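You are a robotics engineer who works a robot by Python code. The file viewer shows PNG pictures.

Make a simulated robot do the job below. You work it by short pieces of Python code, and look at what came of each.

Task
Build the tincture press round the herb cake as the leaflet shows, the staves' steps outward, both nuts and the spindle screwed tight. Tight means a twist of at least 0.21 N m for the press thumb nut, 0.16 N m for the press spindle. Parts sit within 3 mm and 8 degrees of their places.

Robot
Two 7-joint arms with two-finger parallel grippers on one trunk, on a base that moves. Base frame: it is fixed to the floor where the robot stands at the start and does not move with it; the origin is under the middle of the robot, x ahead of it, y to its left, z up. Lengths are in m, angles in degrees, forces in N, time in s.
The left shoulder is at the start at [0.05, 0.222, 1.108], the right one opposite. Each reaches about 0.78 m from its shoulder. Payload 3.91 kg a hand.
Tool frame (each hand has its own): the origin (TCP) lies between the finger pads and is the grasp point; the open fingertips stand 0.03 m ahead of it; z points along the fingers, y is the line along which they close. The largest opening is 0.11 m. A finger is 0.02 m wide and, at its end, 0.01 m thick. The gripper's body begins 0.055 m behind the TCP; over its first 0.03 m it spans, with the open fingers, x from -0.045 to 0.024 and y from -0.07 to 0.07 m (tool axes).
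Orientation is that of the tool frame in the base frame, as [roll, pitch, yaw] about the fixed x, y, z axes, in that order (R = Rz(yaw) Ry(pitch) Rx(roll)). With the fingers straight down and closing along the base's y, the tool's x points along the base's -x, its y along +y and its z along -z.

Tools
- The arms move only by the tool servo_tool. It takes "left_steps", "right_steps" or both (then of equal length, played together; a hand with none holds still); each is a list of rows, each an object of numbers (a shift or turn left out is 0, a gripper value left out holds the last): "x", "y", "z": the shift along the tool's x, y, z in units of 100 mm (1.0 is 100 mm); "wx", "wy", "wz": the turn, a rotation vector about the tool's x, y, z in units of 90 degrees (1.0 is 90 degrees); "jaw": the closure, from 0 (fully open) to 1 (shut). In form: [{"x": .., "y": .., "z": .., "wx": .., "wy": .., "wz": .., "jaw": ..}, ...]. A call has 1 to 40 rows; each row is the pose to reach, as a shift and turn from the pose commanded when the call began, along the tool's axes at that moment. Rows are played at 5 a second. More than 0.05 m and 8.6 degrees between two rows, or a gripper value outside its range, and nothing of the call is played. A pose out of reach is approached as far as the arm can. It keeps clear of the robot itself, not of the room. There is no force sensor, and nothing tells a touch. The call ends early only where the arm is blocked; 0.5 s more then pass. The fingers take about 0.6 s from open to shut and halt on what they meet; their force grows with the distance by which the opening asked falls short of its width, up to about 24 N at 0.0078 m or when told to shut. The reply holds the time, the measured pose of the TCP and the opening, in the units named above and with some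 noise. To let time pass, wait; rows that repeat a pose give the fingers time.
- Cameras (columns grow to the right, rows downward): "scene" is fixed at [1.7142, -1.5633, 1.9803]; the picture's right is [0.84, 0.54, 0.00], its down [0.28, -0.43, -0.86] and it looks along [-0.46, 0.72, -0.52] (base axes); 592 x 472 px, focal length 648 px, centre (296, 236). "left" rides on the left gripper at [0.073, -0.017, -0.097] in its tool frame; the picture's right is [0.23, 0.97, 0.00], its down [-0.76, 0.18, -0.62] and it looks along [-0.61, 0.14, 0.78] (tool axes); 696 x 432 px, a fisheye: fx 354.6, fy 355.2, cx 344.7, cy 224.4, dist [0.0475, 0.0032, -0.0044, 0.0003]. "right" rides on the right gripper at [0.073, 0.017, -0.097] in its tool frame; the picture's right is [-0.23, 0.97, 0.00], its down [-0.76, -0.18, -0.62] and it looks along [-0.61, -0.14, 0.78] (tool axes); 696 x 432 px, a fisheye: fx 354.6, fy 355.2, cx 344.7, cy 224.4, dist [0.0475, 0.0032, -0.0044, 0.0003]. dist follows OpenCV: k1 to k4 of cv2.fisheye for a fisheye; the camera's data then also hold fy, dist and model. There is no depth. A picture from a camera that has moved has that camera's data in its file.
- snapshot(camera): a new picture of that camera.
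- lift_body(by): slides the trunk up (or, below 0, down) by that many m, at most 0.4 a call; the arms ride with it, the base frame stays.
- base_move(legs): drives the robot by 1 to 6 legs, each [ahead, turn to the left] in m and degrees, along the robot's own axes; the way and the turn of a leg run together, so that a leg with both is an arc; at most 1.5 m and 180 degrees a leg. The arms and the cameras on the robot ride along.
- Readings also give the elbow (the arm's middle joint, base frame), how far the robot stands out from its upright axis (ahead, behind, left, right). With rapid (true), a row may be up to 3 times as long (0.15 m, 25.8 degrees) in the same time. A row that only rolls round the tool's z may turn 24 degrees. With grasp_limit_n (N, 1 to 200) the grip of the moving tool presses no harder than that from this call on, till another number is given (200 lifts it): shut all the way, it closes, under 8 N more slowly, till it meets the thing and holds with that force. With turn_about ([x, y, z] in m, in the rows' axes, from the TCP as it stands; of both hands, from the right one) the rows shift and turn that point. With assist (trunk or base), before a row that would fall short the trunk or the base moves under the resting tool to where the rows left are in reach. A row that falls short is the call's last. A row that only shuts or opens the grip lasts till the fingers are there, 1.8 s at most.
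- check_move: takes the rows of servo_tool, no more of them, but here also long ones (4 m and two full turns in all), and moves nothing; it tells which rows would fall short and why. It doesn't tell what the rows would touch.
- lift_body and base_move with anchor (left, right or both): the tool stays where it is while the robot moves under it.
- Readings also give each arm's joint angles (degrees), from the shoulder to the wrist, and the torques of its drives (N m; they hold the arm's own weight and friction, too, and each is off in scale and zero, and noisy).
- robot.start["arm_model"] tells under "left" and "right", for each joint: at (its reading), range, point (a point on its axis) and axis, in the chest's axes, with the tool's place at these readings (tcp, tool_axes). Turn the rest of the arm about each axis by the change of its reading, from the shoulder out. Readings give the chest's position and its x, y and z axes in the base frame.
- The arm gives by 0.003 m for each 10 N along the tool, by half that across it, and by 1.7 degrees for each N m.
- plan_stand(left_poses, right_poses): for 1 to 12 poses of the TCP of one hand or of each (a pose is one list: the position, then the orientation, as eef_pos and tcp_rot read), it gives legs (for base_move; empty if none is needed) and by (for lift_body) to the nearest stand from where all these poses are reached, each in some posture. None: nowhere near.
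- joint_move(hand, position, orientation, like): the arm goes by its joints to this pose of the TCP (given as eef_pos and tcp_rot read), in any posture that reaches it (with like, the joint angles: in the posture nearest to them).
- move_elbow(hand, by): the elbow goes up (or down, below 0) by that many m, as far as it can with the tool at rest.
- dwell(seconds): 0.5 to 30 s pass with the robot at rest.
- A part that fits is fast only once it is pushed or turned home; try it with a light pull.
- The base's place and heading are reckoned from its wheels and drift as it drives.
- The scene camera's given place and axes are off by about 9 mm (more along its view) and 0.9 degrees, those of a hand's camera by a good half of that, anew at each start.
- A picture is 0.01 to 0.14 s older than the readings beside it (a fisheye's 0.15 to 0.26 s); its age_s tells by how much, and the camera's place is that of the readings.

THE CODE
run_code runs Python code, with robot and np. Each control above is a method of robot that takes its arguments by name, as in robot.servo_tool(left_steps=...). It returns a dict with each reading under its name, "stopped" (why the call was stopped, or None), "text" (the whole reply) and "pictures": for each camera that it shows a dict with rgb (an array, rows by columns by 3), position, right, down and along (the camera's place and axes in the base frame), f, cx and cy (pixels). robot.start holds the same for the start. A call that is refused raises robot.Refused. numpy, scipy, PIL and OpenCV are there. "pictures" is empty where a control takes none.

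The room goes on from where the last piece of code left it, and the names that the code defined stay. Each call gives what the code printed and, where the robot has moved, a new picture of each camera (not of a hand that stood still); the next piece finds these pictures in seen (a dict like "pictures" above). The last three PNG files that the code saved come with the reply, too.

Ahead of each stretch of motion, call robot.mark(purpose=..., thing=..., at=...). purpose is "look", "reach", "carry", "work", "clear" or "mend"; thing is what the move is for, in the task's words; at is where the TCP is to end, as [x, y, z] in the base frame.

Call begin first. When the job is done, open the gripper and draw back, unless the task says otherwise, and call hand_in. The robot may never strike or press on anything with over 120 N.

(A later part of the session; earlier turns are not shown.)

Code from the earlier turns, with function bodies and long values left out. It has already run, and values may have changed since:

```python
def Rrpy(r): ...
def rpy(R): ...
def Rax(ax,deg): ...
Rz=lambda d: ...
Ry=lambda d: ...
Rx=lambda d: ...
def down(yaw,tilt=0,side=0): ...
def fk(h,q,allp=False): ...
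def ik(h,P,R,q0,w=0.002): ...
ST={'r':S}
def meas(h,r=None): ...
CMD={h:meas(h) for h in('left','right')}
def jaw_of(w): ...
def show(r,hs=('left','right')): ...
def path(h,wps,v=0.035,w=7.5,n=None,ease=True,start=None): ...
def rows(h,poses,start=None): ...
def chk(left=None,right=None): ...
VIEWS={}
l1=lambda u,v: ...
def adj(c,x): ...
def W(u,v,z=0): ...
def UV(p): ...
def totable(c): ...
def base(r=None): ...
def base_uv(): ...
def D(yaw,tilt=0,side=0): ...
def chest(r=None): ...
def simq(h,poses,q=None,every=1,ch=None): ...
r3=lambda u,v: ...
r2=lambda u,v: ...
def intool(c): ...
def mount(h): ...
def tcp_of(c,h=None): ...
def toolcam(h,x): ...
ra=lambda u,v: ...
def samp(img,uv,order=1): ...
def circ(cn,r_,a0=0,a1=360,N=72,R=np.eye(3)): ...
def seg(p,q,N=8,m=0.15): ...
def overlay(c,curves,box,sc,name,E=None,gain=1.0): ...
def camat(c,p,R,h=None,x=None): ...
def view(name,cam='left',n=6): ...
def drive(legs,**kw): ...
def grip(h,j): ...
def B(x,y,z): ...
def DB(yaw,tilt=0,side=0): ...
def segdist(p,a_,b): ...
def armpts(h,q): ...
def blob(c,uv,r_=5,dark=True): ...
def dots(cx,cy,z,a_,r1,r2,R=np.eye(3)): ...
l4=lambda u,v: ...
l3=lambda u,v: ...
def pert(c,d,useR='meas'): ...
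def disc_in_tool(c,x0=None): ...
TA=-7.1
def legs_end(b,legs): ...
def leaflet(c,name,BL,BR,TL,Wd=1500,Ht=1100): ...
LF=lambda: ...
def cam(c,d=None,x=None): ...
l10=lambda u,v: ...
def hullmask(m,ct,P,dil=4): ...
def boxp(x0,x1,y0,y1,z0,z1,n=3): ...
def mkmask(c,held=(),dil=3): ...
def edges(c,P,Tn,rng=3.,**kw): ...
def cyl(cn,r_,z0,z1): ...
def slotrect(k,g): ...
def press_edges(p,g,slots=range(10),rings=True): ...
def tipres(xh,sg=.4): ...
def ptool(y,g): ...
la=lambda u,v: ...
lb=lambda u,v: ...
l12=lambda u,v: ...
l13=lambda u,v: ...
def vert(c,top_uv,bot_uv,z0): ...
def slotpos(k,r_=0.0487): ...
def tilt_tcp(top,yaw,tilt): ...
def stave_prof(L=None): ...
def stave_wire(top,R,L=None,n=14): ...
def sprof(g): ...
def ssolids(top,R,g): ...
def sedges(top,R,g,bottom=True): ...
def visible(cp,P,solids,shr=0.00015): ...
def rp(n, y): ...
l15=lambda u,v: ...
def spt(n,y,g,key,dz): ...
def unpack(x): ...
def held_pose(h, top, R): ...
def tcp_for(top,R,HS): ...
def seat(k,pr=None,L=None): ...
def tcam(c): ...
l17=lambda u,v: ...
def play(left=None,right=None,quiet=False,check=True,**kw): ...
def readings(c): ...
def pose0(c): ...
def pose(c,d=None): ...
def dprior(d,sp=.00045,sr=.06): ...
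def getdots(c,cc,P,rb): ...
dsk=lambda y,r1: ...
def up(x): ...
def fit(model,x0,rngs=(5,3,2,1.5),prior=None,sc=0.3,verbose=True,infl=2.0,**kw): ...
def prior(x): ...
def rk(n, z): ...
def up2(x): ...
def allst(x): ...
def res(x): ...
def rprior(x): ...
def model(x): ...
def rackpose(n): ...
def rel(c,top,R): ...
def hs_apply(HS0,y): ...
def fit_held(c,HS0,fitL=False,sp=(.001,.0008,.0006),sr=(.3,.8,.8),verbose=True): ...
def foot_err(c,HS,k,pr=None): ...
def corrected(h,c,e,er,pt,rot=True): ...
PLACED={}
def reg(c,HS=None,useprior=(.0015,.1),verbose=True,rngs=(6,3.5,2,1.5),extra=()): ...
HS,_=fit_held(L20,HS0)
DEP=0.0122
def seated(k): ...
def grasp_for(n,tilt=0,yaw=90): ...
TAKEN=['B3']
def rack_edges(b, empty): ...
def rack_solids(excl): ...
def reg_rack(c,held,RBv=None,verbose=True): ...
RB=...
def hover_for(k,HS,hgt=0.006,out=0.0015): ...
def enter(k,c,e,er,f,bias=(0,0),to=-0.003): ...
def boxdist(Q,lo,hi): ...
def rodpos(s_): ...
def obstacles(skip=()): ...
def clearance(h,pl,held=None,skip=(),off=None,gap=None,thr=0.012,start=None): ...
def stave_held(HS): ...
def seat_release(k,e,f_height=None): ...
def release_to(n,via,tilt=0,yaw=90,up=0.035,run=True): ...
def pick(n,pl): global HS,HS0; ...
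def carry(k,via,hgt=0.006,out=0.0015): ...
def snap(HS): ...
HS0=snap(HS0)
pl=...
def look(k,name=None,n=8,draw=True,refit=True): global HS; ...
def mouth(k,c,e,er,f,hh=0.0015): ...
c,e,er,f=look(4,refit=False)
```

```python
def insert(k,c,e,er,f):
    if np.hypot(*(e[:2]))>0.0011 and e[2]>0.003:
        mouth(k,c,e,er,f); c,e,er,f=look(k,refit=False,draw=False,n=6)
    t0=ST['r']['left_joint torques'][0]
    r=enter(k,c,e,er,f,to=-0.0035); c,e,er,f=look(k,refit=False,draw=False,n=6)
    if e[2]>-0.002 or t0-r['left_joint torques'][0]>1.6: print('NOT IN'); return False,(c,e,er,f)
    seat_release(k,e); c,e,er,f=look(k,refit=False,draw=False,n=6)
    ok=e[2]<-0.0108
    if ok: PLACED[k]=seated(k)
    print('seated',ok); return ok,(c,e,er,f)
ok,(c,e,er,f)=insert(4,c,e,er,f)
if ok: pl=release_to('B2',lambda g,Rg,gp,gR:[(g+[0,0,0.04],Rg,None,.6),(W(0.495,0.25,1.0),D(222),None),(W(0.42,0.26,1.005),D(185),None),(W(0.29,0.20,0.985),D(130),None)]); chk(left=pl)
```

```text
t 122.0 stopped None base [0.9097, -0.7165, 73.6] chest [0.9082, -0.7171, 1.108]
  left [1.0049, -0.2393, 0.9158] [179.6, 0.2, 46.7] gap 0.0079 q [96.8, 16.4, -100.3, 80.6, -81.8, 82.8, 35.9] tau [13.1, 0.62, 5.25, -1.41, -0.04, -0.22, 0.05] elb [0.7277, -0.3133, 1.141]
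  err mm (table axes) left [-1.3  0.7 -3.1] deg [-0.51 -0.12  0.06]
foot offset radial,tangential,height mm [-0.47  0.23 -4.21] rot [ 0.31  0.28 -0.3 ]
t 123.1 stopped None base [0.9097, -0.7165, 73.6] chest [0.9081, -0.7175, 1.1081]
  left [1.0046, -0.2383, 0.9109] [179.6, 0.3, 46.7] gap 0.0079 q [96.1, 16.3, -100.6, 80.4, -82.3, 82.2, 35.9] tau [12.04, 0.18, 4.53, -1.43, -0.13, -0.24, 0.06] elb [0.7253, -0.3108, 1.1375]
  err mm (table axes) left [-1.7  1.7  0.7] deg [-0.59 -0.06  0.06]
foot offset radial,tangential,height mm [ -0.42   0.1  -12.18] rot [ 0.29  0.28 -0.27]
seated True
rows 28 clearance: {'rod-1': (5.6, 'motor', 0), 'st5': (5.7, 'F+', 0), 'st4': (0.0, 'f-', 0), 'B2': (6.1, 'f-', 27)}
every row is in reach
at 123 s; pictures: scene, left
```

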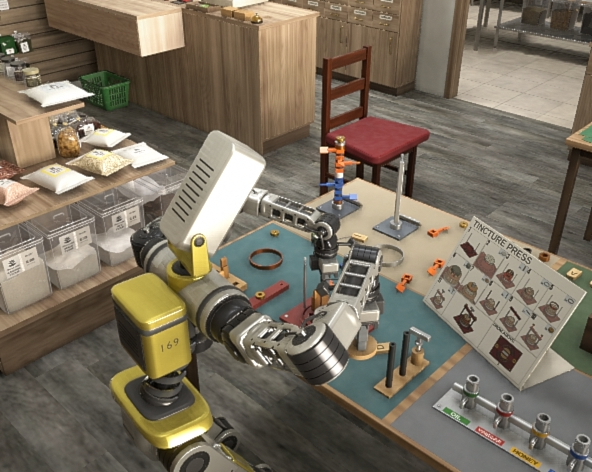

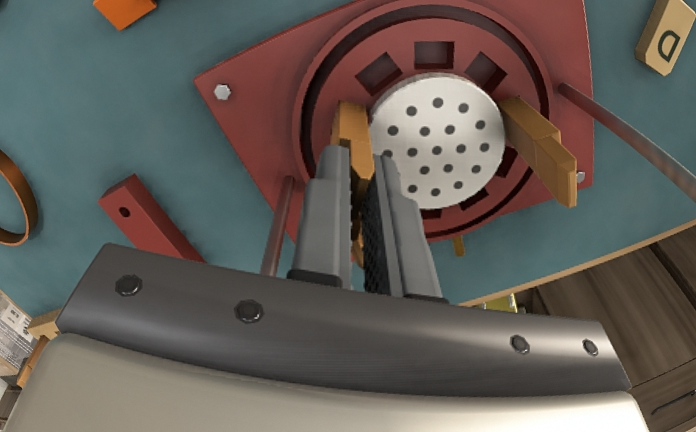

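```python
OFFP=Rz(TA)@np.array([-0.0007,0.0023,-0.001])
def deliver(k,via,minc=0.004):
    global HS0,OFFP
    HS0=snap(HS0); hp,hR=hover_for(k,HS0); g,Rg=CMD['left']
    pl=path('left',[(g+[0,0,0.03],Rg,None,0.5),(g+[0,0,0.10],Rg,None)]+via(hp,hR)+[(hp+[0,0,0.025],hR,None,.8),(hp,hR,None,.3)])
    assert clearance('left',pl,stave_held(HS0),gap=0.008)>minc
    robot.mark(purpose='carry',thing='press stave',at=[float(v) for v in pl[-1][0]-[0,0,0.018]])
    play(left=pl); c,e,er,f=look(k); OFFP=OFFP+0.5*(e-seat(k)[1]@np.array([0.0015,0,0.006])); return c,e,er,f
c=pick('B2',pl)
c,e,er,f=deliver(3,lambda hp,hR:[(W(0.30,0.20,1.025),D(125),None),(W(0.42,0.26,1.025),D(165),None),(W(0.505,0.258,1.02),D(192),None),(hp+[0,0,0.085],hR,None)])
```

```text
t 129.8 stopped None base [0.9097, -0.7165, 73.6] chest [0.9082, -0.7172, 1.1079]
  left [0.6626, -0.2935, 0.9032] [-179.7, -0.2, -97.1] gap 0.0079 q [90.7, 84.3, -94.0, 122.1, -91.3, 87.3, -133.0] tau [6.12, -0.12, 4.96, -0.62, -0.01, -0.1, 0.04] elb [0.4416, -0.4806, 1.1067]
  err mm (table axes) left [ 0.4 -1.6 -2.9] deg [-0.2  -0.3   0.47]
n 515 med res 0.269 inl 0.81
rack d mm [-1.22  0.93  0.69] [ 0.07  0.01 -0.01]
in hand [-0.2986 -0.4347  9.0623]
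rows 25 clearance: {'st4': (7.5, 'held', 20)}
t 135.1 stopped None base [0.9097, -0.7165, 73.6] chest [0.9091, -0.7165, 1.1057]
  left [1.031, -0.2247, 0.9258] [179.9, -0.4, 10.8] gap 0.0079 q [96.6, 11.0, -98.7, 71.3, -81.3, 84.7, -3.7] tau [13.84, 0.53, 4.99, -1.3, -0.1, -0.18, 0.08] elb [0.7538, -0.3151, 1.1341]
  err mm (table axes) left [ 0.2  0.1 -2.4] deg [-0.04 -0.19  0.16]
n 45 med res 0.167 inl 0.91
held: shift mm [-0.24 -0.33  0.13] rot [ 0.13 -0.07 -0.08] dL -0.0
n 178 med res 0.093 inl 0.99
dots 18 shift px [-0.27 -0.28]
reg d mm [-0.34  1.14  1.08] [ 0.01 -0.01 -0.06]
foot offset radial,tangential,height mm [ 1.7  -0.74  5.45] rot [-0.08  0.03 -0.01]
at 135 s; pictures: scene, left, a.png
```

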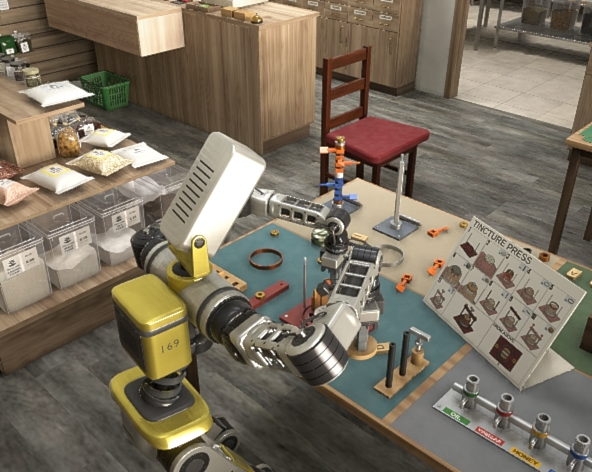

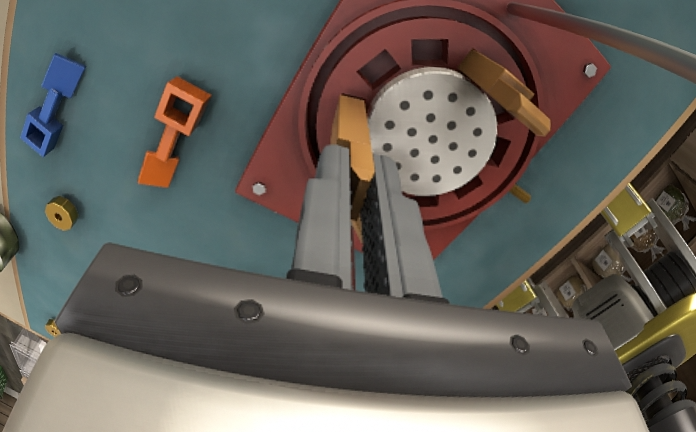

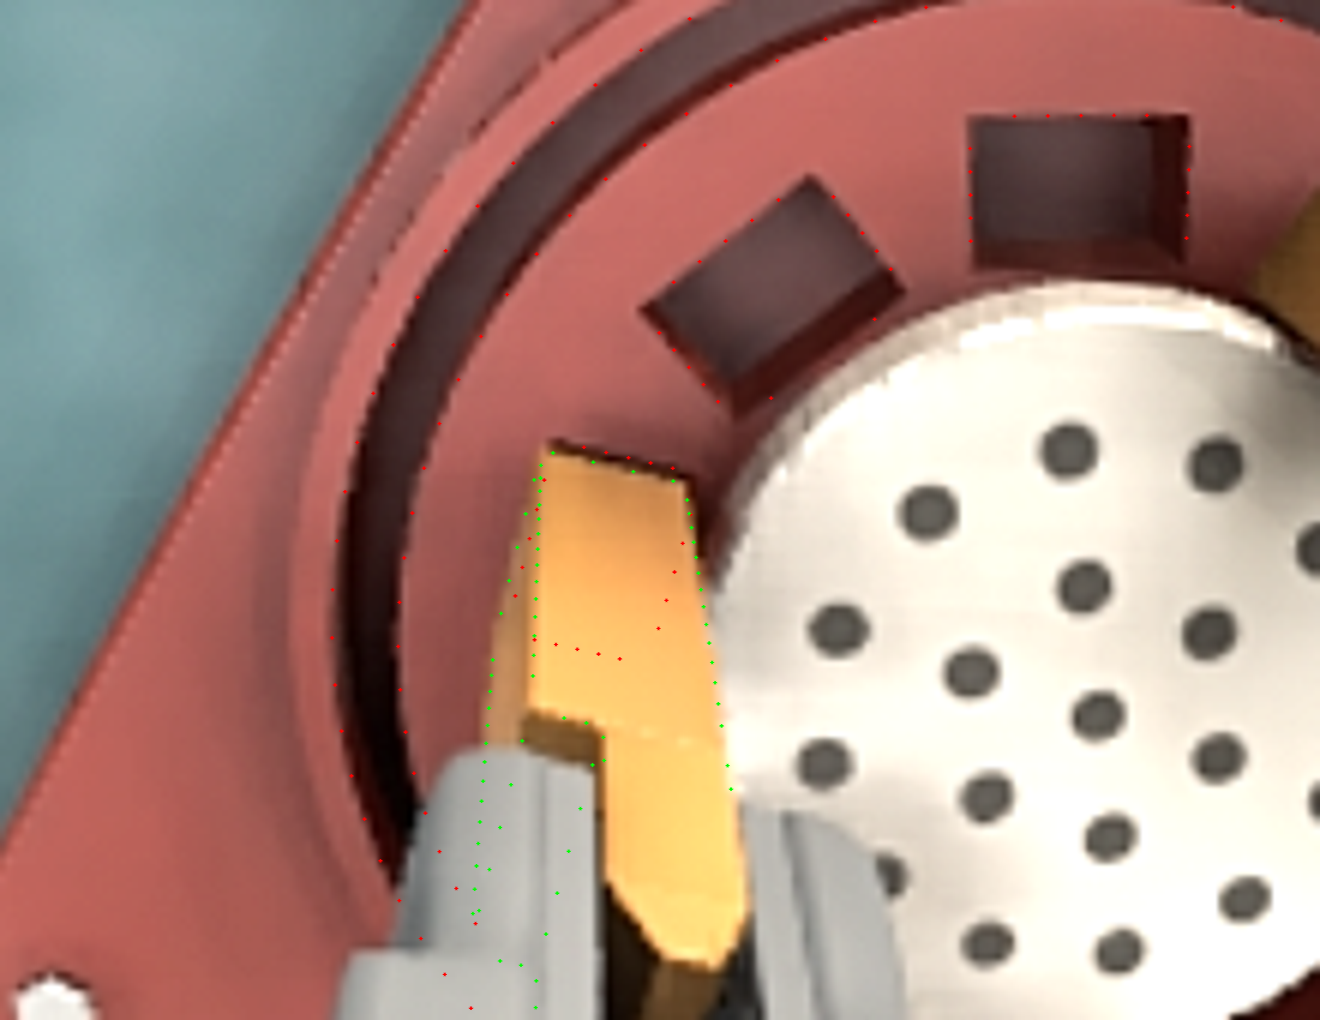

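```python
ok,(c,e,er,f)=insert(3,c,e,er,f); assert ok
pl=release_to('B5',lambda g,Rg,gp,gR:[(g+[0,0,0.04],Rg,None,.6),(W(0.50,0.26,0.995),D(187),None),(W(0.41,0.255,1.005),D(160),None),(W(0.2,0.17,0.98),D(108),None)])
c=pick('B5',pl)
c,e,er,f=deliver(2,lambda hp,hR:[(W(0.2,0.18,1.025),D(110),None),(W(0.42,0.258,1.025),D(140),None),(W(0.53,0.258,1.02),D(158),None),(hp+[0,0,0.085],hR,None)])
```

```text
t 135.8 stopped None base [0.9097, -0.7165, 73.6] chest [0.9091, -0.7164, 1.1057]
  left [1.0284, -0.2244, 0.9223] [179.9, -0.4, 11.1] gap 0.0079 q [96.4, 11.3, -98.9, 72.0, -81.5, 84.3, -2.8] tau [13.59, 1.21, 5.14, -1.26, -0.06, -0.19, 0.02] elb [0.7539, -0.3117, 1.1339]
  err mm (table axes) left [-2.2  1.9 -2. ] deg [-0.04 -0.19  0.46]
foot offset radial,tangential,height mm [ 0.01 -0.2   2.43] rot [-0.07  0.05  0.35]
t 137.0 stopped None base [0.9097, -0.7165, 73.6] chest [0.9092, -0.7164, 1.1057]
  left [1.0297, -0.2252, 0.9175] [179.7, -0.2, 11.1] gap 0.0079 q [95.8, 11.0, -99.1, 71.6, -81.7, 84.1, -3.1] tau [13.43, 0.67, 4.65, -1.59, -0.01, 0.14, 0.05] elb [0.7578, -0.3149, 1.1341]
  err mm (table axes) left [-0.7  1.4 -0.9] deg [-0.3  -0.06  0.46]
foot offset radial,tangential,height mm [-0.25  0.42 -5.  ] rot [0.1  0.2  0.39]
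t 137.8 stopped None base [0.9097, -0.7165, 73.6] chest [0.9091, -0.7166, 1.1057]
  left [1.0292, -0.2251, 0.9101] [179.7, -0.2, 11.1] gap 0.0079 q [95.1, 11.0, -99.5, 71.6, -82.2, 83.4, -3.0] tau [12.46, 0.51, 4.31, -1.64, -0.06, 0.04, 0.03] elb [0.7534, -0.3147, 1.1286]
  err mm (table axes) left [-1.2  1.4 -0.2] deg [-0.3  -0.06  0.46]
foot offset radial,tangential,height mm [ -0.36   0.44 -10.14] rot [0.16 0.18 0.4 ]
seated False
Traceback (most recent call last):
  File "code77", line 2, in <module>
    ok,(c,e,er,f)=insert(3,c,e,er,f); assert ok
                                             ^^
AssertionError
at 138 s; pictures: scene, left
```

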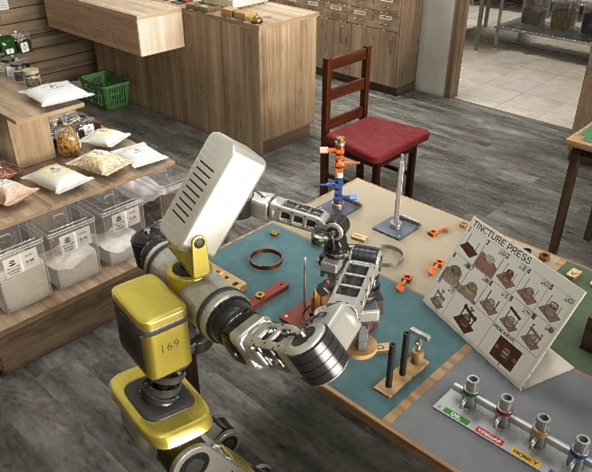

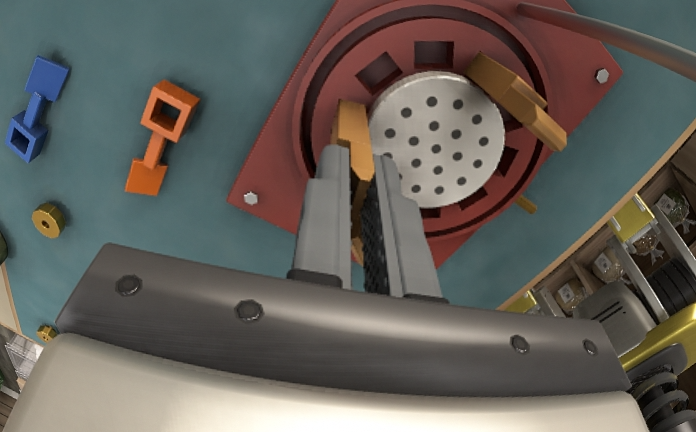

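```python
g,Rg=CMD['left']; robot.mark(purpose='work',thing='press stave',at=[float(v) for v in g-[0,0,.0025]])
r=play(left=[(g-[0,0,z_],Rg,1.0) for z_ in(0.0015,0.0025)]); c,e,er,f=look(3,refit=False)
```

```text
t 138.3 stopped None base [0.9097, -0.7165, 73.6] chest [0.9089, -0.717, 1.1058]
  left [1.0292, -0.2252, 0.9101] [179.8, -0.2, 11.1] gap 0.0079 q [95.1, 10.9, -99.5, 71.4, -82.3, 83.4, -3.0] tau [11.06, 0.25, 3.67, -1.33, -0.08, -0.07, 0.04] elb [0.7568, -0.313, 1.1283]
  err mm (table axes) left [-1.2  1.3  2.3] deg [-0.2  -0.03  0.46]
n 172 med res 0.102 inl 0.97
dots 15 shift px [-0.19 -0.29]
reg d mm [ 0.55  1.07 -0.38] [-0.    0.03 -0.  ]
foot offset radial,tangential,height mm [ -0.33   0.46 -12.03] rot [0.2  0.09 0.44]
at 138 s; pictures: scene, a.png
```

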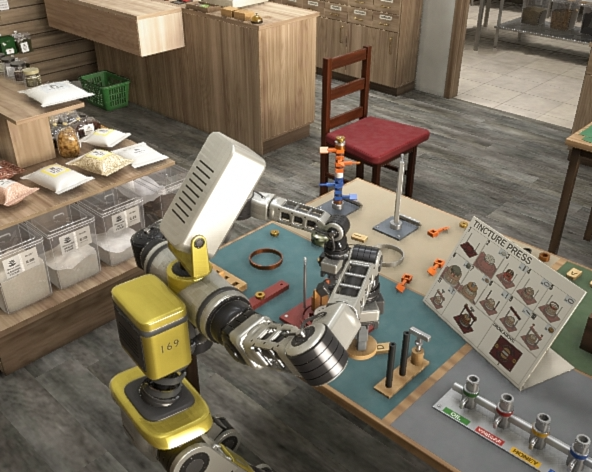

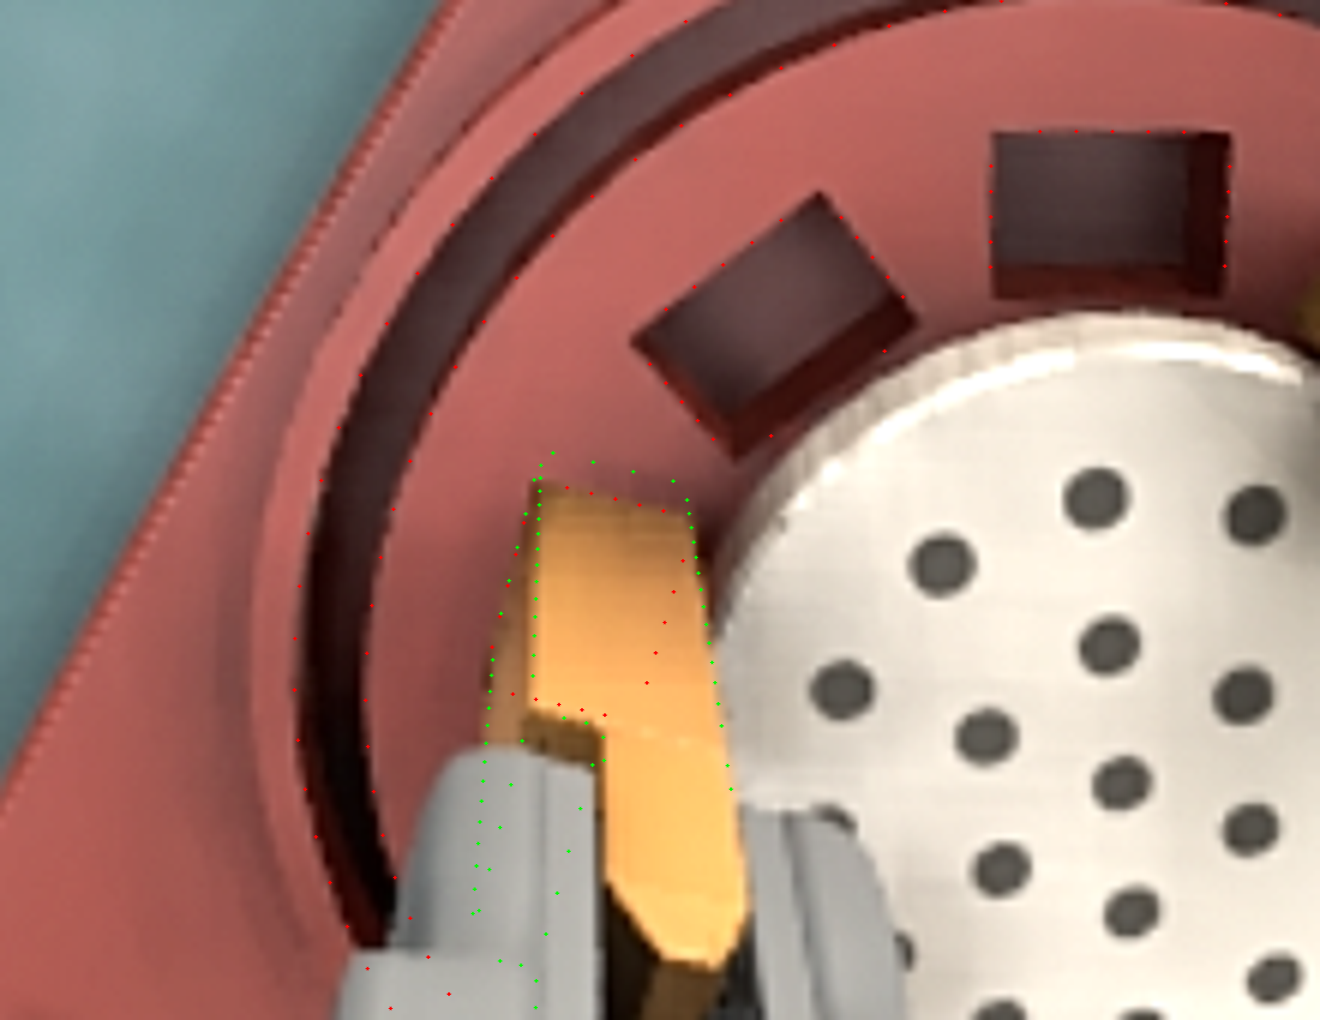

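```python
PLACED[3]=seated(3)
def hold(pl,n=1): return list(pl)+[pl[-1]]*n
def deliver(k,via,minc=0.004):
    global HS0,OFFP
    HS0=snap(HS0); hp,hR=hover_for(k,HS0); g,Rg=CMD['left']
    pl=path('left',[(g+[0,0,0.03],Rg,None,0.5),(g+[0,0,0.10],Rg,None)]+via(hp,hR)+[(hp+[0,0,0.025],hR,None,.8),(hp,hR,None,.3)])
    assert clearance('left',pl,stave_held(HS0),gap=0.008)>minc
    robot.mark(purpose='carry',thing='press stave',at=[float(v) for v in pl[-1][0]-[0,0,0.018]])
    play(left=hold(pl)); c,e,er,f=look(k); OFFP=OFFP+0.5*(e-seat(k)[1]@np.array([0.0015,0,0.006])); return c,e,er,f
def insert(k,c,e,er,f):
    t0=ST['r']['left_joint torques'][0]
    g,Rg=corrected('left',c,e,er,f,rot=False); h0=e[2]
    r=play(left=[(g+[0,0,z_],Rg,1.0) for z_ in(h0-0.0015,0.002,0.0005,-0.0015,-0.0035)],quiet=True); print('tau',t0,r['left_joint torques'][0])
    c,e,er,f=look(k,refit=False,draw=False,n=4)
    if e[2]>-0.0015 or t0-r['left_joint torques'][0]>1.5: print('NOT IN'); return False,(c,e,er,f)
    r=play(left=[(g+[0,0,z_],Rg,1.0) for z_ in(-0.0075,-0.011,-0.0128,-0.013)],quiet=True); print('tau',r['left_joint torques'][0])
    c,e,er,f=look(k,refit=False,draw=False,n=4); ok=e[2]<-0.0108
    if ok: PLACED[k]=seated(k)
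    print('seated',ok); return ok,(c,e,er,f)
pl=release_to('B5',lambda g,Rg,gp,gR:[(g+[0,0,0.04],Rg,None,.6),(W(0.50,0.26,0.995),D(187),None),(W(0.41,0.255,1.005),D(160),None),(W(0.2,0.17,0.98),D(108),None)])
c=pick('B5',pl)
c,e,er,f=deliver(2,lambda hp,hR:[(W(0.2,0.18,1.025),D(110),None),(W(0.42,0.258,1.025),D(140),None),(W(0.53,0.258,1.02),D(158),None),(hp+[0,0,0.085],hR,None)])
```

```text
rows 26 clearance: {'st4': (6.2, 'F+', 0), 'st3': (0.0, 'f+', 0), 'B5': (6.3, 'f+', 25)}
t 144.6 stopped None base [0.9097, -0.7165, 73.6] chest [0.9083, -0.716, 1.1054]
  left [0.5229, -0.2753, 0.904] [-179.7, -0.3, -97.4] gap 0.0079 q [92.1, 97.8, -94.1, 106.7, -90.5, 88.3, -162.2] tau [4.45, -0.16, 5.31, -0.69, -0.04, -0.08, 0.05] elb [0.4174, -0.5453, 1.1033]
  err mm (table axes) left [-0.  -1.3 -2.1] deg [-0.3  -0.3   0.17]
n 263 med res 0.224 inl 0.81
rack d mm [-0.2  -0.28  0.09] [ 0.    0.12 -0.01]
in hand [-0.7645  0.3512  9.2594]
rows 26 clearance: {'st3': (7.5, 'held', 21)}
t 150.1 stopped None base [0.9097, -0.7165, 73.6] chest [0.9085, -0.7169, 1.1058]
  left [1.0581, -0.2282, 0.9269] [179.9, -0.4, -25.2] gap 0.0079 q [95.0, 5.3, -96.2, 64.8, -82.7, 86.7, -39.9] tau [13.54, 0.57, 4.85, -1.37, -0.08, -0.22, 0.06] elb [0.7845, -0.3205, 1.1282]
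  err mm (table axes) left [-2.1  0.7 -1.8] deg [-0.13 -0.07  0.16]
n 41 med res 0.311 inl 0.73
held: shift mm [-0.15 -0.29  0.4 ] rot [0.17 0.15 0.19] dL -0.0
n 181 med res 0.111 inl 0.98
dots 15 shift px [-0.4  -0.15]
reg d mm [ 0.97  1.11 -0.74] [ 0.02 -0.01 -0.01]
foot offset radial,tangential,height mm [0.66 0.15 5.22] rot [0.05 0.23 0.43]
at 150 s; pictures: scene, left, a.png
```

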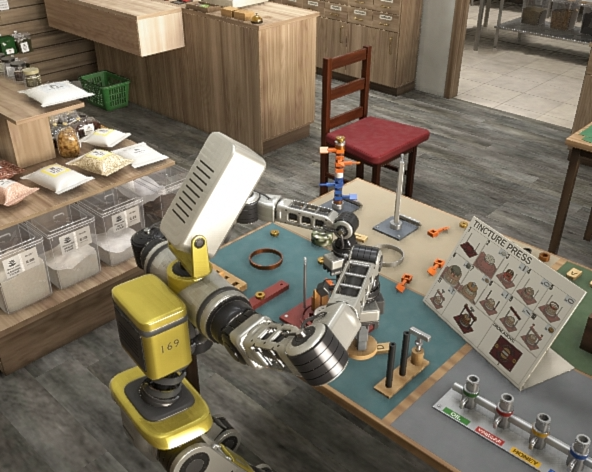

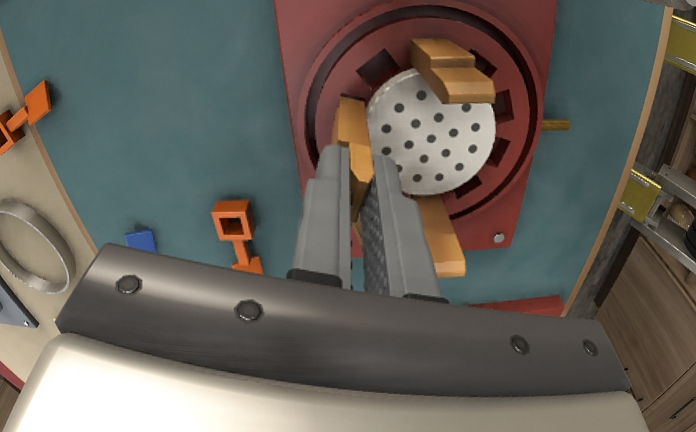

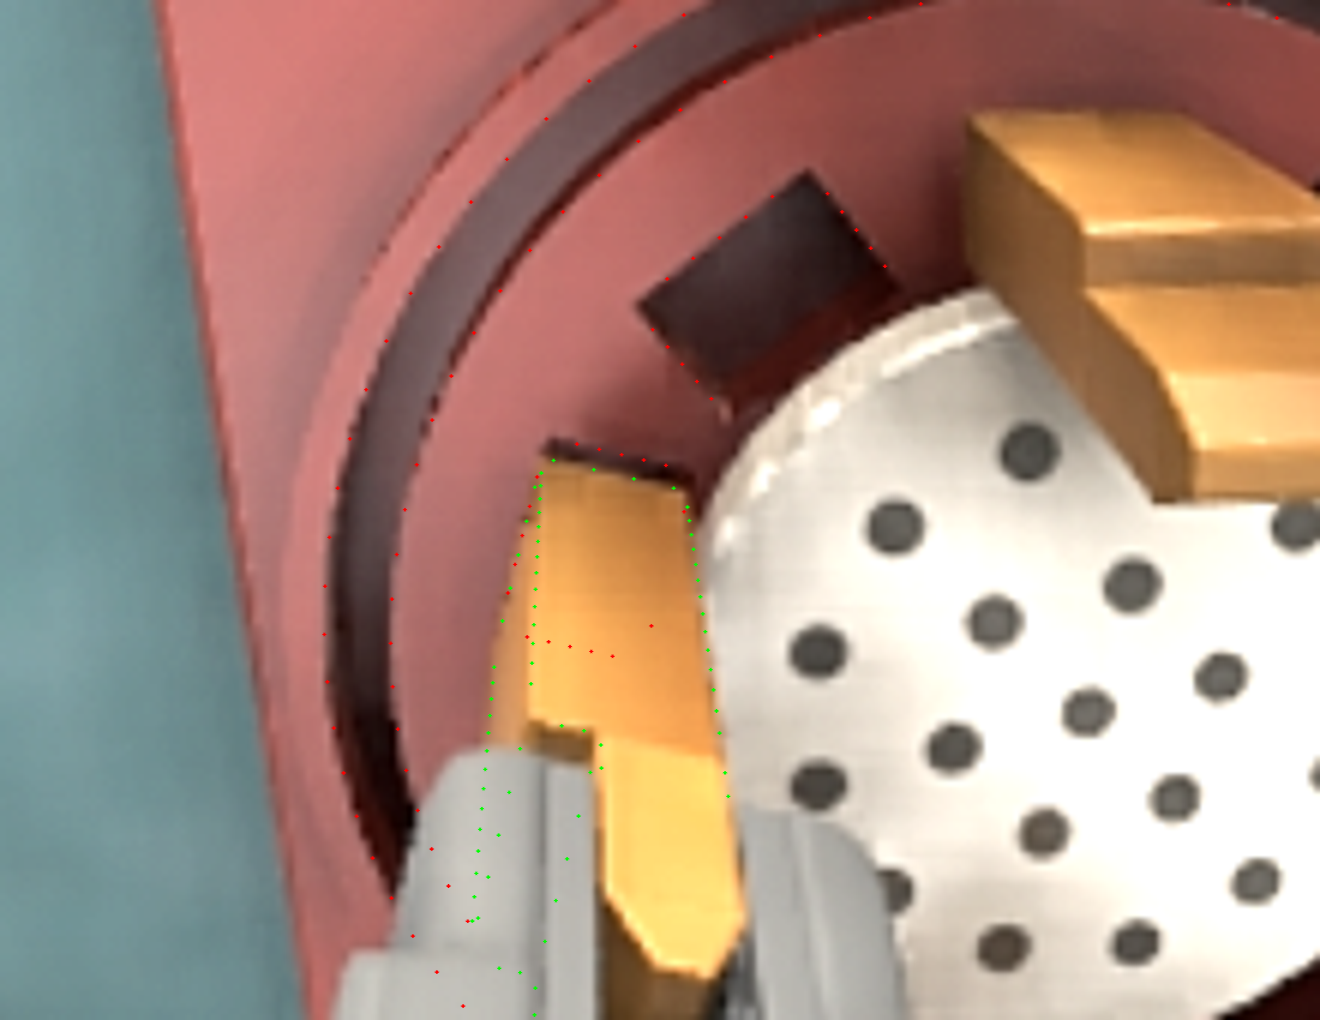

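```python
ok,(c,e,er,f)=insert(2,c,e,er,f); assert ok
pl=release_to('A2',lambda g,Rg,gp,gR:[(g+[0,0,0.04],Rg,None,.6),(W(0.52,0.26,0.995),D(152),None),(W(0.41,0.25,1.005),D(132),None),(W(0.26,0.14,0.98),D(102),None)])
c=pick('A2',pl)
c,e,er,f=deliver(1,lambda hp,hR:[(W(0.27,0.16,1.025),D(100),None),(W(0.42,0.255,1.025),D(112),None),(W(0.54,0.252,1.025),D(123),None),(hp+[0,0,0.085],hR,None)])
```

```text
tau 13.54 13.74
foot offset radial,tangential,height mm [ 0.    0.41 -2.27] rot [-0.02  0.25  0.4 ]
tau 13.42
foot offset radial,tangential,height mm [ -0.08   0.31 -11.41] rot [0.01 0.23 0.43]
seated True
rows 22 clearance: {'st3': (7.8, 'F+', 0), 'st2': (0.0, 'f+', 0), 'A2': (6.5, 'f+', 21)}
t 157.9 stopped None base [0.9097, -0.7165, 73.6] chest [0.9085, -0.7169, 1.1061]
  left [0.6546, -0.3485, 0.904] [-179.9, -0.1, -97.4] gap 0.0079 q [91.3, 93.4, -94.1, 134.1, -91.8, 88.0, -130.5] tau [4.52, -0.04, 4.37, -0.71, -0.05, -0.09, 0.05] elb [0.4249, -0.5196, 1.1065]
  err mm (table axes) left [-0.4 -1.  -2.1] deg [-0.1  -0.1   0.16]
n 411 med res 0.217 inl 0.81
rack d mm [-0.87  0.37 -0.  ] [ 0.03  0.06 -0.05]
in hand [ 0.6058 -0.5252  9.7219]
rows 24 clearance: {'st0': (7.5, 'held', 20), 'st2': (7.3, 'f+', 23)}
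t 163.1 stopped None base [0.9097, -0.7165, 73.6] chest [0.9085, -0.7169, 1.1055]
  left [1.0801, -0.247, 0.9289] [-179.9, -0.2, -61.4] gap 0.0079 q [93.8, 1.9, -93.8, 64.4, -84.8, 88.2, -72.9] tau [13.53, 0.43, 4.79, -1.35, -0.04, -0.1, 0.02] elb [0.8007, -0.3242, 1.1267]
  err mm (table axes) left [-0.9  1.1 -0.6] deg [-0.03 -0.14 -0.04]
n 40 med res 0.239 inl 0.85
held: shift mm [-0.13 -0.85 -0.4 ] rot [ 0.21  0.03 -0.41] dL -0.0
n 160 med res 0.09 inl 1.0
dots 13 shift px [-0.37  0.04]
reg d mm [-0.62  0.76  0.27] [ 0.02 -0.02 -0.01]
foot offset radial,tangential,height mm [ 0.98 -0.33  5.52] rot [ 0.13 -0.07 -0.37]
at 163 s; pictures: scene, left, a.png
```

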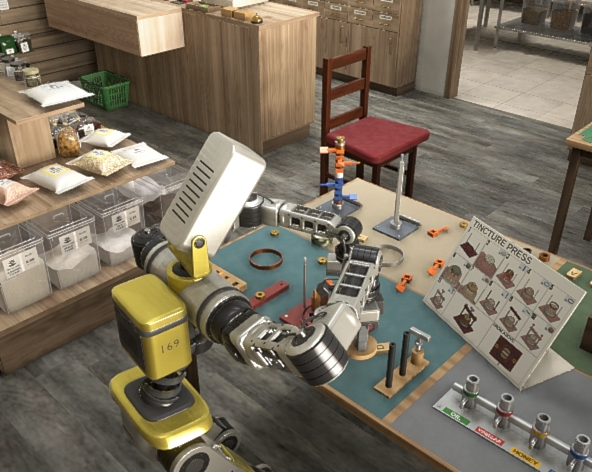

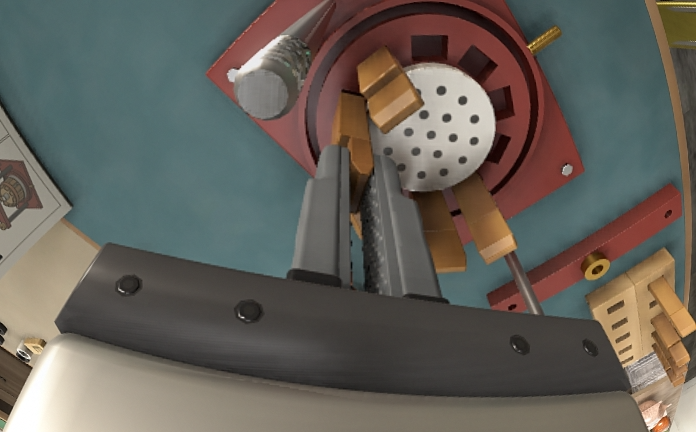

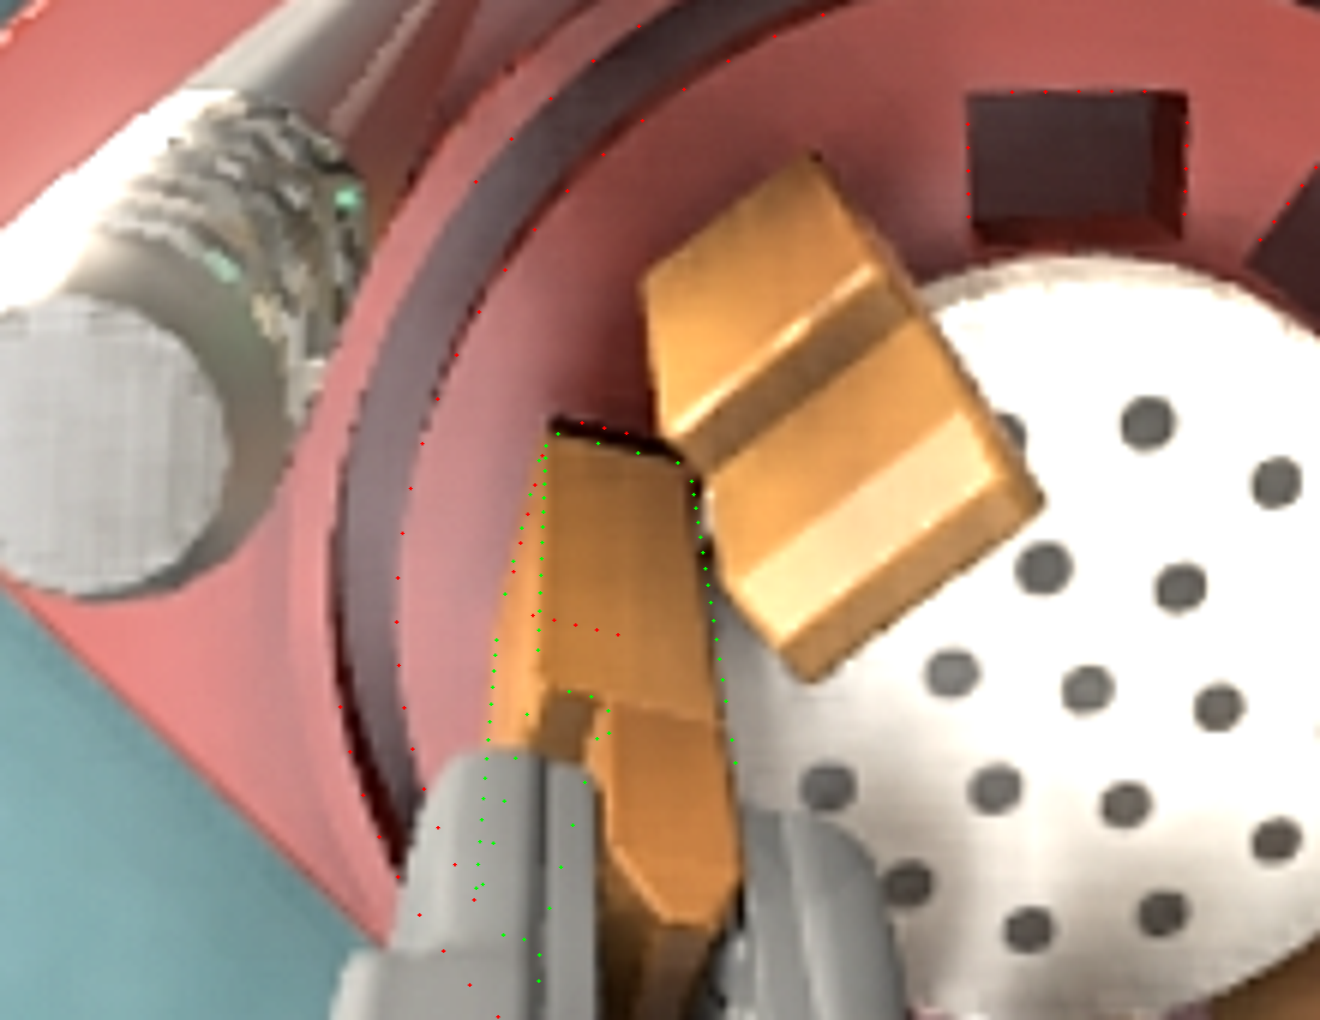

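```python
VROD=c
ok,(c,e,er,f)=insert(1,c,e,er,f); assert ok
pl=release_to('A3',lambda g,Rg,gp,gR:[(g+[0,0,0.045],Rg,None,.6),(W(0.55,0.185,0.995),D(118),None),(W(0.46,0.125,1.0),D(106),None),(W(0.24,0.095,0.98),D(93),None)])
c=pick('A3',pl)
c,e,er,f=deliver(9,lambda hp,hR:[(W(0.25,0.095,1.022),D(85),None),(W(0.45,0.12,1.022),D(70),None),(W(0.55,0.145,1.02),D(57),None),(hp+[0,0,0.085],hR,None)])
```

```text
tau 13.53 13.57
foot offset radial,tangential,height mm [-0.05 -0.45 -3.7 ] rot [ 0.09 -0.03 -0.36]
tau 11.44
foot offset radial,tangential,height mm [  0.07  -0.4  -10.1 ] rot [ 0.11 -0.1  -0.32]
seated False
Traceback (most recent call last):
  File "code81", line 3, in <module>
    ok,(c,e,er,f)=insert(1,c,e,er,f); assert ok
                                             ^^
AssertionError
at 165 s; pictures: scene, left
```

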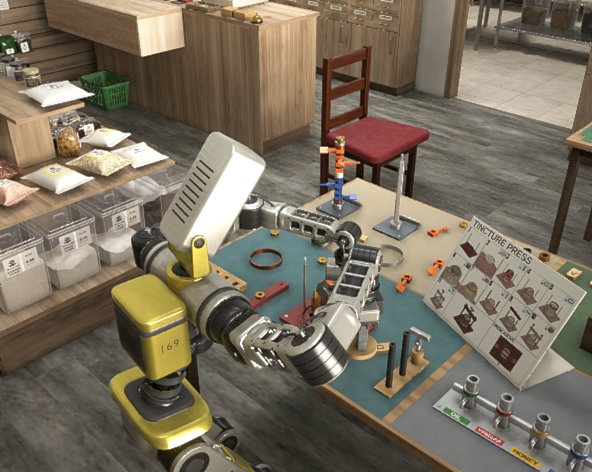

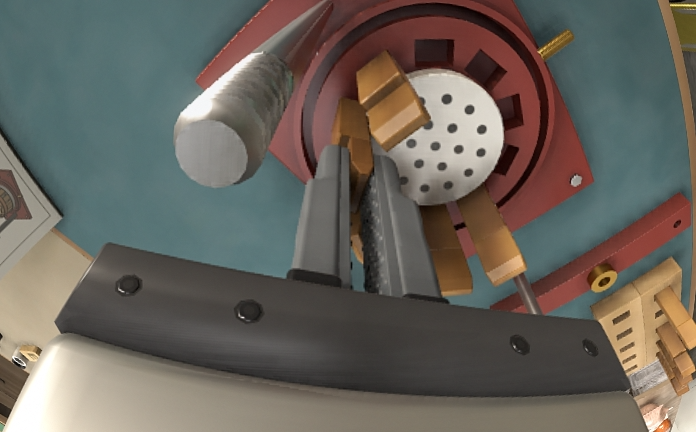

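```python
PLACED[1]=seated(1); VROD2=c
def insert(k,c,e,er,f):
    t0=ST['r']['left_joint torques'][0]
    g,Rg=corrected('left',c,e,er,f,rot=False); h0=e[2]
    r=play(left=[(g+[0,0,z_],Rg,1.0) for z_ in(h0-0.0015,0.002,0.0005,-0.0015,-0.0035)],quiet=True); print('tau',t0,r['left_joint torques'][0])
    c,e,er,f=look(k,refit=False,draw=False,n=4)
    if e[2]>-0.0015 or t0-r['left_joint torques'][0]>1.5: print('NOT IN'); return False,(c,e,er,f)
    r=play(left=[(g+[0,0,z_],Rg,1.0) for z_ in(-0.0075,-0.011,-0.0126,-0.0128)],quiet=True); print('tau',r['left_joint torques'][0])
    c,e,er,f=look(k,refit=False,draw=False,n=4); ok=e[2]<-0.0095
    if ok: PLACED[k]=seated(k)
    print('seated',ok); return ok,(c,e,er,f)
pl=release_to('A3',lambda g,Rg,gp,gR:[(g+[0,0,0.045],Rg,None,.6),(W(0.55,0.185,0.995),D(118),None),(W(0.46,0.125,1.0),D(106),None),(W(0.24,0.095,0.98),D(93),None)])
c=pick('A3',pl)
c,e,er,f=deliver(9,lambda hp,hR:[(W(0.25,0.095,1.022),D(85),None),(W(0.45,0.12,1.022),D(70),None),(W(0.55,0.145,1.02),D(57),None),(hp+[0,0,0.085],hR,None)])
```

```text
rows 23 clearance: {'rod1': (8.4, 'cam', 0), 'st0': (7.9, 'f+', 0), 'st2': (6.4, 'f+', 0), 'st1': (0.0, 'f+', 0), 'A3': (6.6, 'f-', 22)}
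t 171.3 stopped None base [0.9097, -0.7165, 73.6] chest [0.9087, -0.7163, 1.1064]
  left [0.6082, -0.3436, 0.904] [-179.8, -0.3, -97.3] gap 0.0079 q [93.8, 100.3, -96.2, 130.0, -91.9, 88.7, -141.3] tau [3.57, -0.28, 4.68, -0.58, 0.05, -0.05, 0.04] elb [0.4154, -0.556, 1.1019]
  err mm (table axes) left [-0.4 -2.1 -2.1] deg [-0.3  -0.2   0.27]
n 373 med res 0.326 inl 0.8
rack d mm [-0.47  0.79  0.32] [ 0.1   0.04 -0.11]
in hand [-0.219  -0.0473  9.3773]
rows 24 clearance: {'rod1': (5.5, 'motor', 23), 'st0': (7.5, 'held', 19)}
t 176.5 stopped None base [0.9097, -0.7165, 73.6] chest [0.9087, -0.7174, 1.1077]
  left [1.0725, -0.3031, 0.9274] [-179.8, -0.4, -133.1] gap 0.0079 q [92.2, 5.2, -91.1, 79.5, -87.3, 89.6, -132.6] tau [12.65, 0.71, 5.26, -0.93, -0.06, -0.13, 0.06] elb [0.7846, -0.3198, 1.1183]
  err mm (table axes) left [-1.7  1.  -2. ] deg [-0.28 -0.05  0.26]
n 41 med res 0.257 inl 0.78
held: shift mm [0.   0.27 0.46] rot [-0.17  0.08  0.01] dL 0.0
n 138 med res 0.093 inl 0.98
dots 15 shift px [-0.12  0.26]
reg d mm [-0.46  0.9  -0.11] [ 0.   -0.01  0.  ]
foot offset radial,tangential,height mm [ 0.58 -0.04  6.27] rot [-0.35 -0.12  0.36]
at 177 s; pictures: scene, left, a.png
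```

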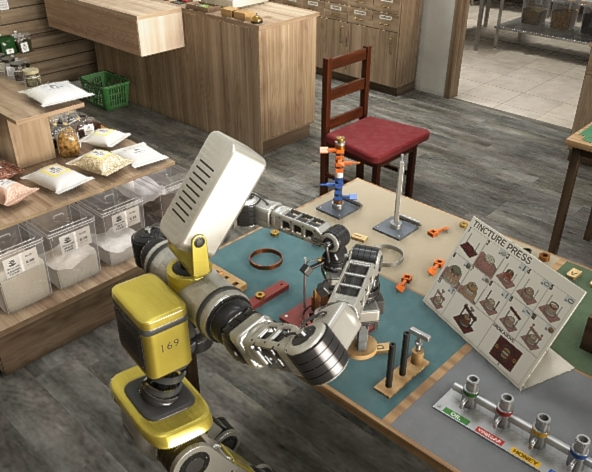

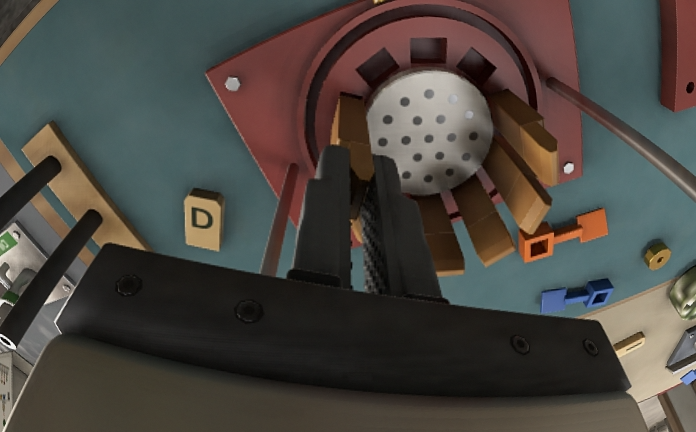

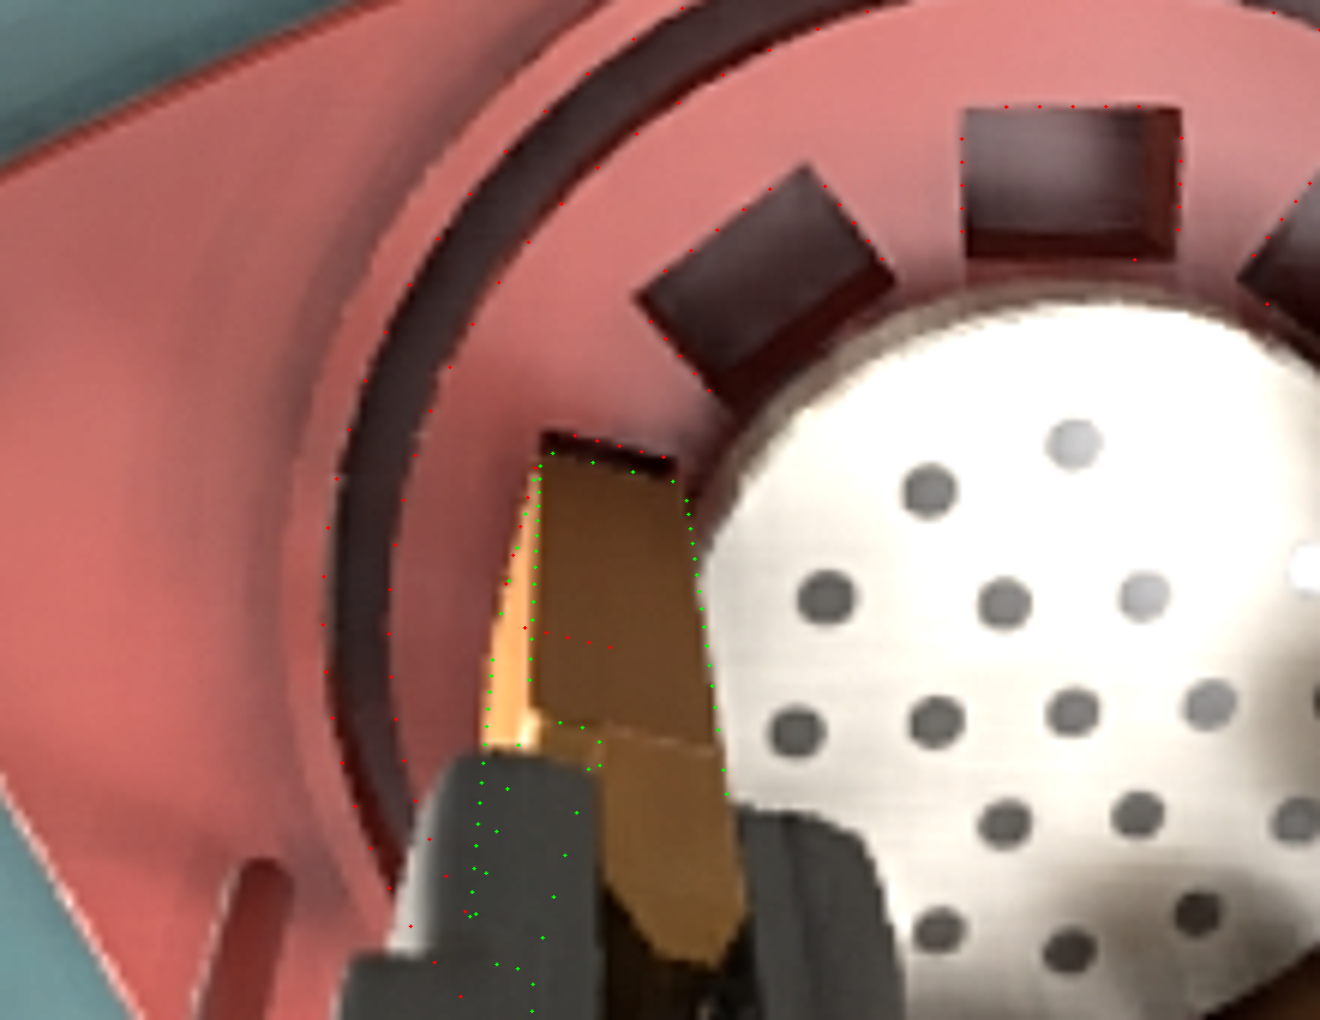

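```python
ok,(c,e,er,f)=insert(9,c,e,er,f); assert ok
pl=release_to('A5',lambda g,Rg,gp,gR:[(g+[0,0,0.045],Rg,None,.6),(W(0.54,0.14,0.985),D(62),None),(W(0.44,0.11,0.99),D(72),None),(W(0.17,0.085,0.975),D(89),None)])
simq('left',pl,every=5); chk(left=pl)
top,R=seat(8); p8,R8=tcp_for(top+[0,0,-DEP],R,HS0); print(rpy(R8)); chk(left=[(p8+[0,0,.1],R8,1),(p8,R8,1)]);
```

```text
tau 12.65 12.73
foot offset radial,tangential,height mm [ 0.36  0.05 -2.23] rot [-0.35 -0.11  0.34]
tau 11.65
foot offset radial,tangential,height mm [  0.39   0.08 -11.23] rot [-0.37 -0.14  0.37]
seated True
rows 25 clearance: {'rod1': (6.0, 'motor', 0), 'st0': (7.1, 'F+', 0), 'st9': (0.0, 'f+', 0), 'A5': (6.2, 'f-', 24)}
0 [  91.    5.  -92.   80.  -89.   88. -133.] err 0.0 0.0 elbow uv [0.31 0.12 1.11]
5 [  98.   18.  -87.   98.  -81.   95. -117.] err 0.0 0.0 elbow uv [0.24 0.12 1.15]
10 [  99.   52.  -85.  126.  -78.   97. -109.] err 0.0 0.0 elbow uv [0.08 0.05 1.14]
15 [  98.   88.  -85.  130.  -81.  100. -130.] err 0.0 0.0 elbow uv [-0.02 -0.1   1.11]
20 [  96.  107.  -89.  118.  -88.   97. -161.] err 0.0 0.0 elbow uv [-0.03 -0.2   1.1 ]
25 [  93.  108.  -95.  117.  -92.   89. -162.] err 0.0 0.0 elbow uv [-0.03 -0.21  1.1 ]
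every row is in reach
[ 180.       -0.2044 -169.3613]
every row is in reach
at 179 s; pictures: scene, left
```

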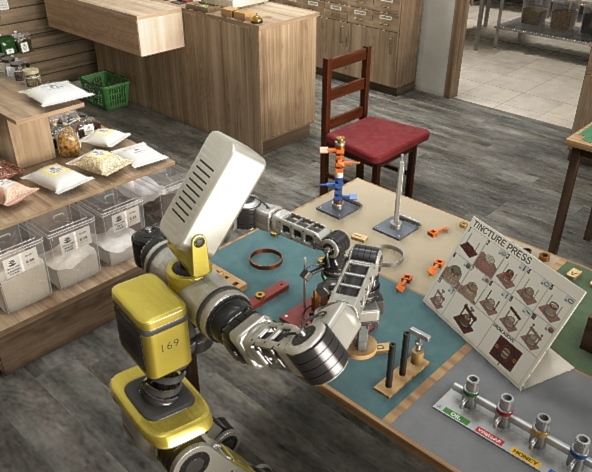

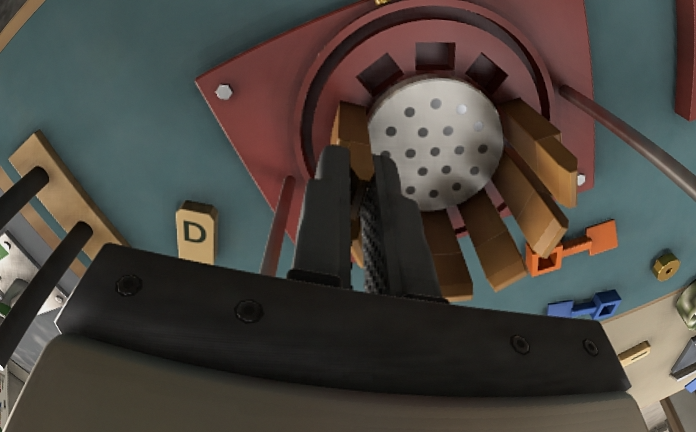

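```python
c=pick('A5',pl)
c,e,er,f=deliver(8,lambda hp,hR:[(W(0.20,0.09,1.022),D(82),None),(W(0.43,0.105,1.022),D(48),None),(W(0.53,0.128,1.02),D(27),None),(hp+[0,0,0.085],hR,None)])
```

```text
t 184.8 stopped None base [0.9097, -0.7165, 73.6] chest [0.9085, -0.7164, 1.1063]
  left [0.5151, -0.3319, 0.9027] [-179.9, -0.1, -97.5] gap 0.0079 q [94.4, 108.8, -95.9, 117.6, -91.9, 89.2, -162.4] tau [2.34, -0.81, 5.14, -0.66, -0.02, -0.1, 0.06] elb [0.4114, -0.6002, 1.1004]
  err mm (table axes) left [-0.6 -2.5 -3.4] deg [-0.1  -0.1   0.06]
n 308 med res 0.305 inl 0.77
rack d mm [0.34 0.08 0.25] [0.16 0.07 0.04]
in hand [-1.1826  0.7752  9.2619]
rows 26 clearance: {'st9': (7.5, 'held', 21)}
t 190.3 stopped None base [0.9097, -0.7165, 73.6] chest [0.9082, -0.717, 1.105]
  left [1.0474, -0.3178, 0.9289] [-179.8, -0.1, -168.8] gap 0.0079 q [90.8, 10.4, -88.6, 88.7, -88.9, 91.6, -164.3] tau [12.59, 0.34, 5.49, -0.77, -0.03, -0.06, 0.06] elb [0.758, -0.312, 1.1102]
  err mm (table axes) left [-0.1  1.  -0.3] deg [-0.23  0.07  0.56]
n 44 med res 0.228 inl 0.84
held: shift mm [ 0.06 -0.36  0.09] rot [ 0.18  0.2  -0.01] dL -0.0
n 120 med res 0.114 inl 1.0
dots 15 shift px [0.1  0.07]
reg d mm [-0.39  1.68 -0.29] [ 0.01 -0.01 -0.  ]
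foot offset radial,tangential,height mm [0.8  0.65 5.83] rot [ 0.04 -0.07  0.55]
at 190 s; pictures: scene, left, a.png
```

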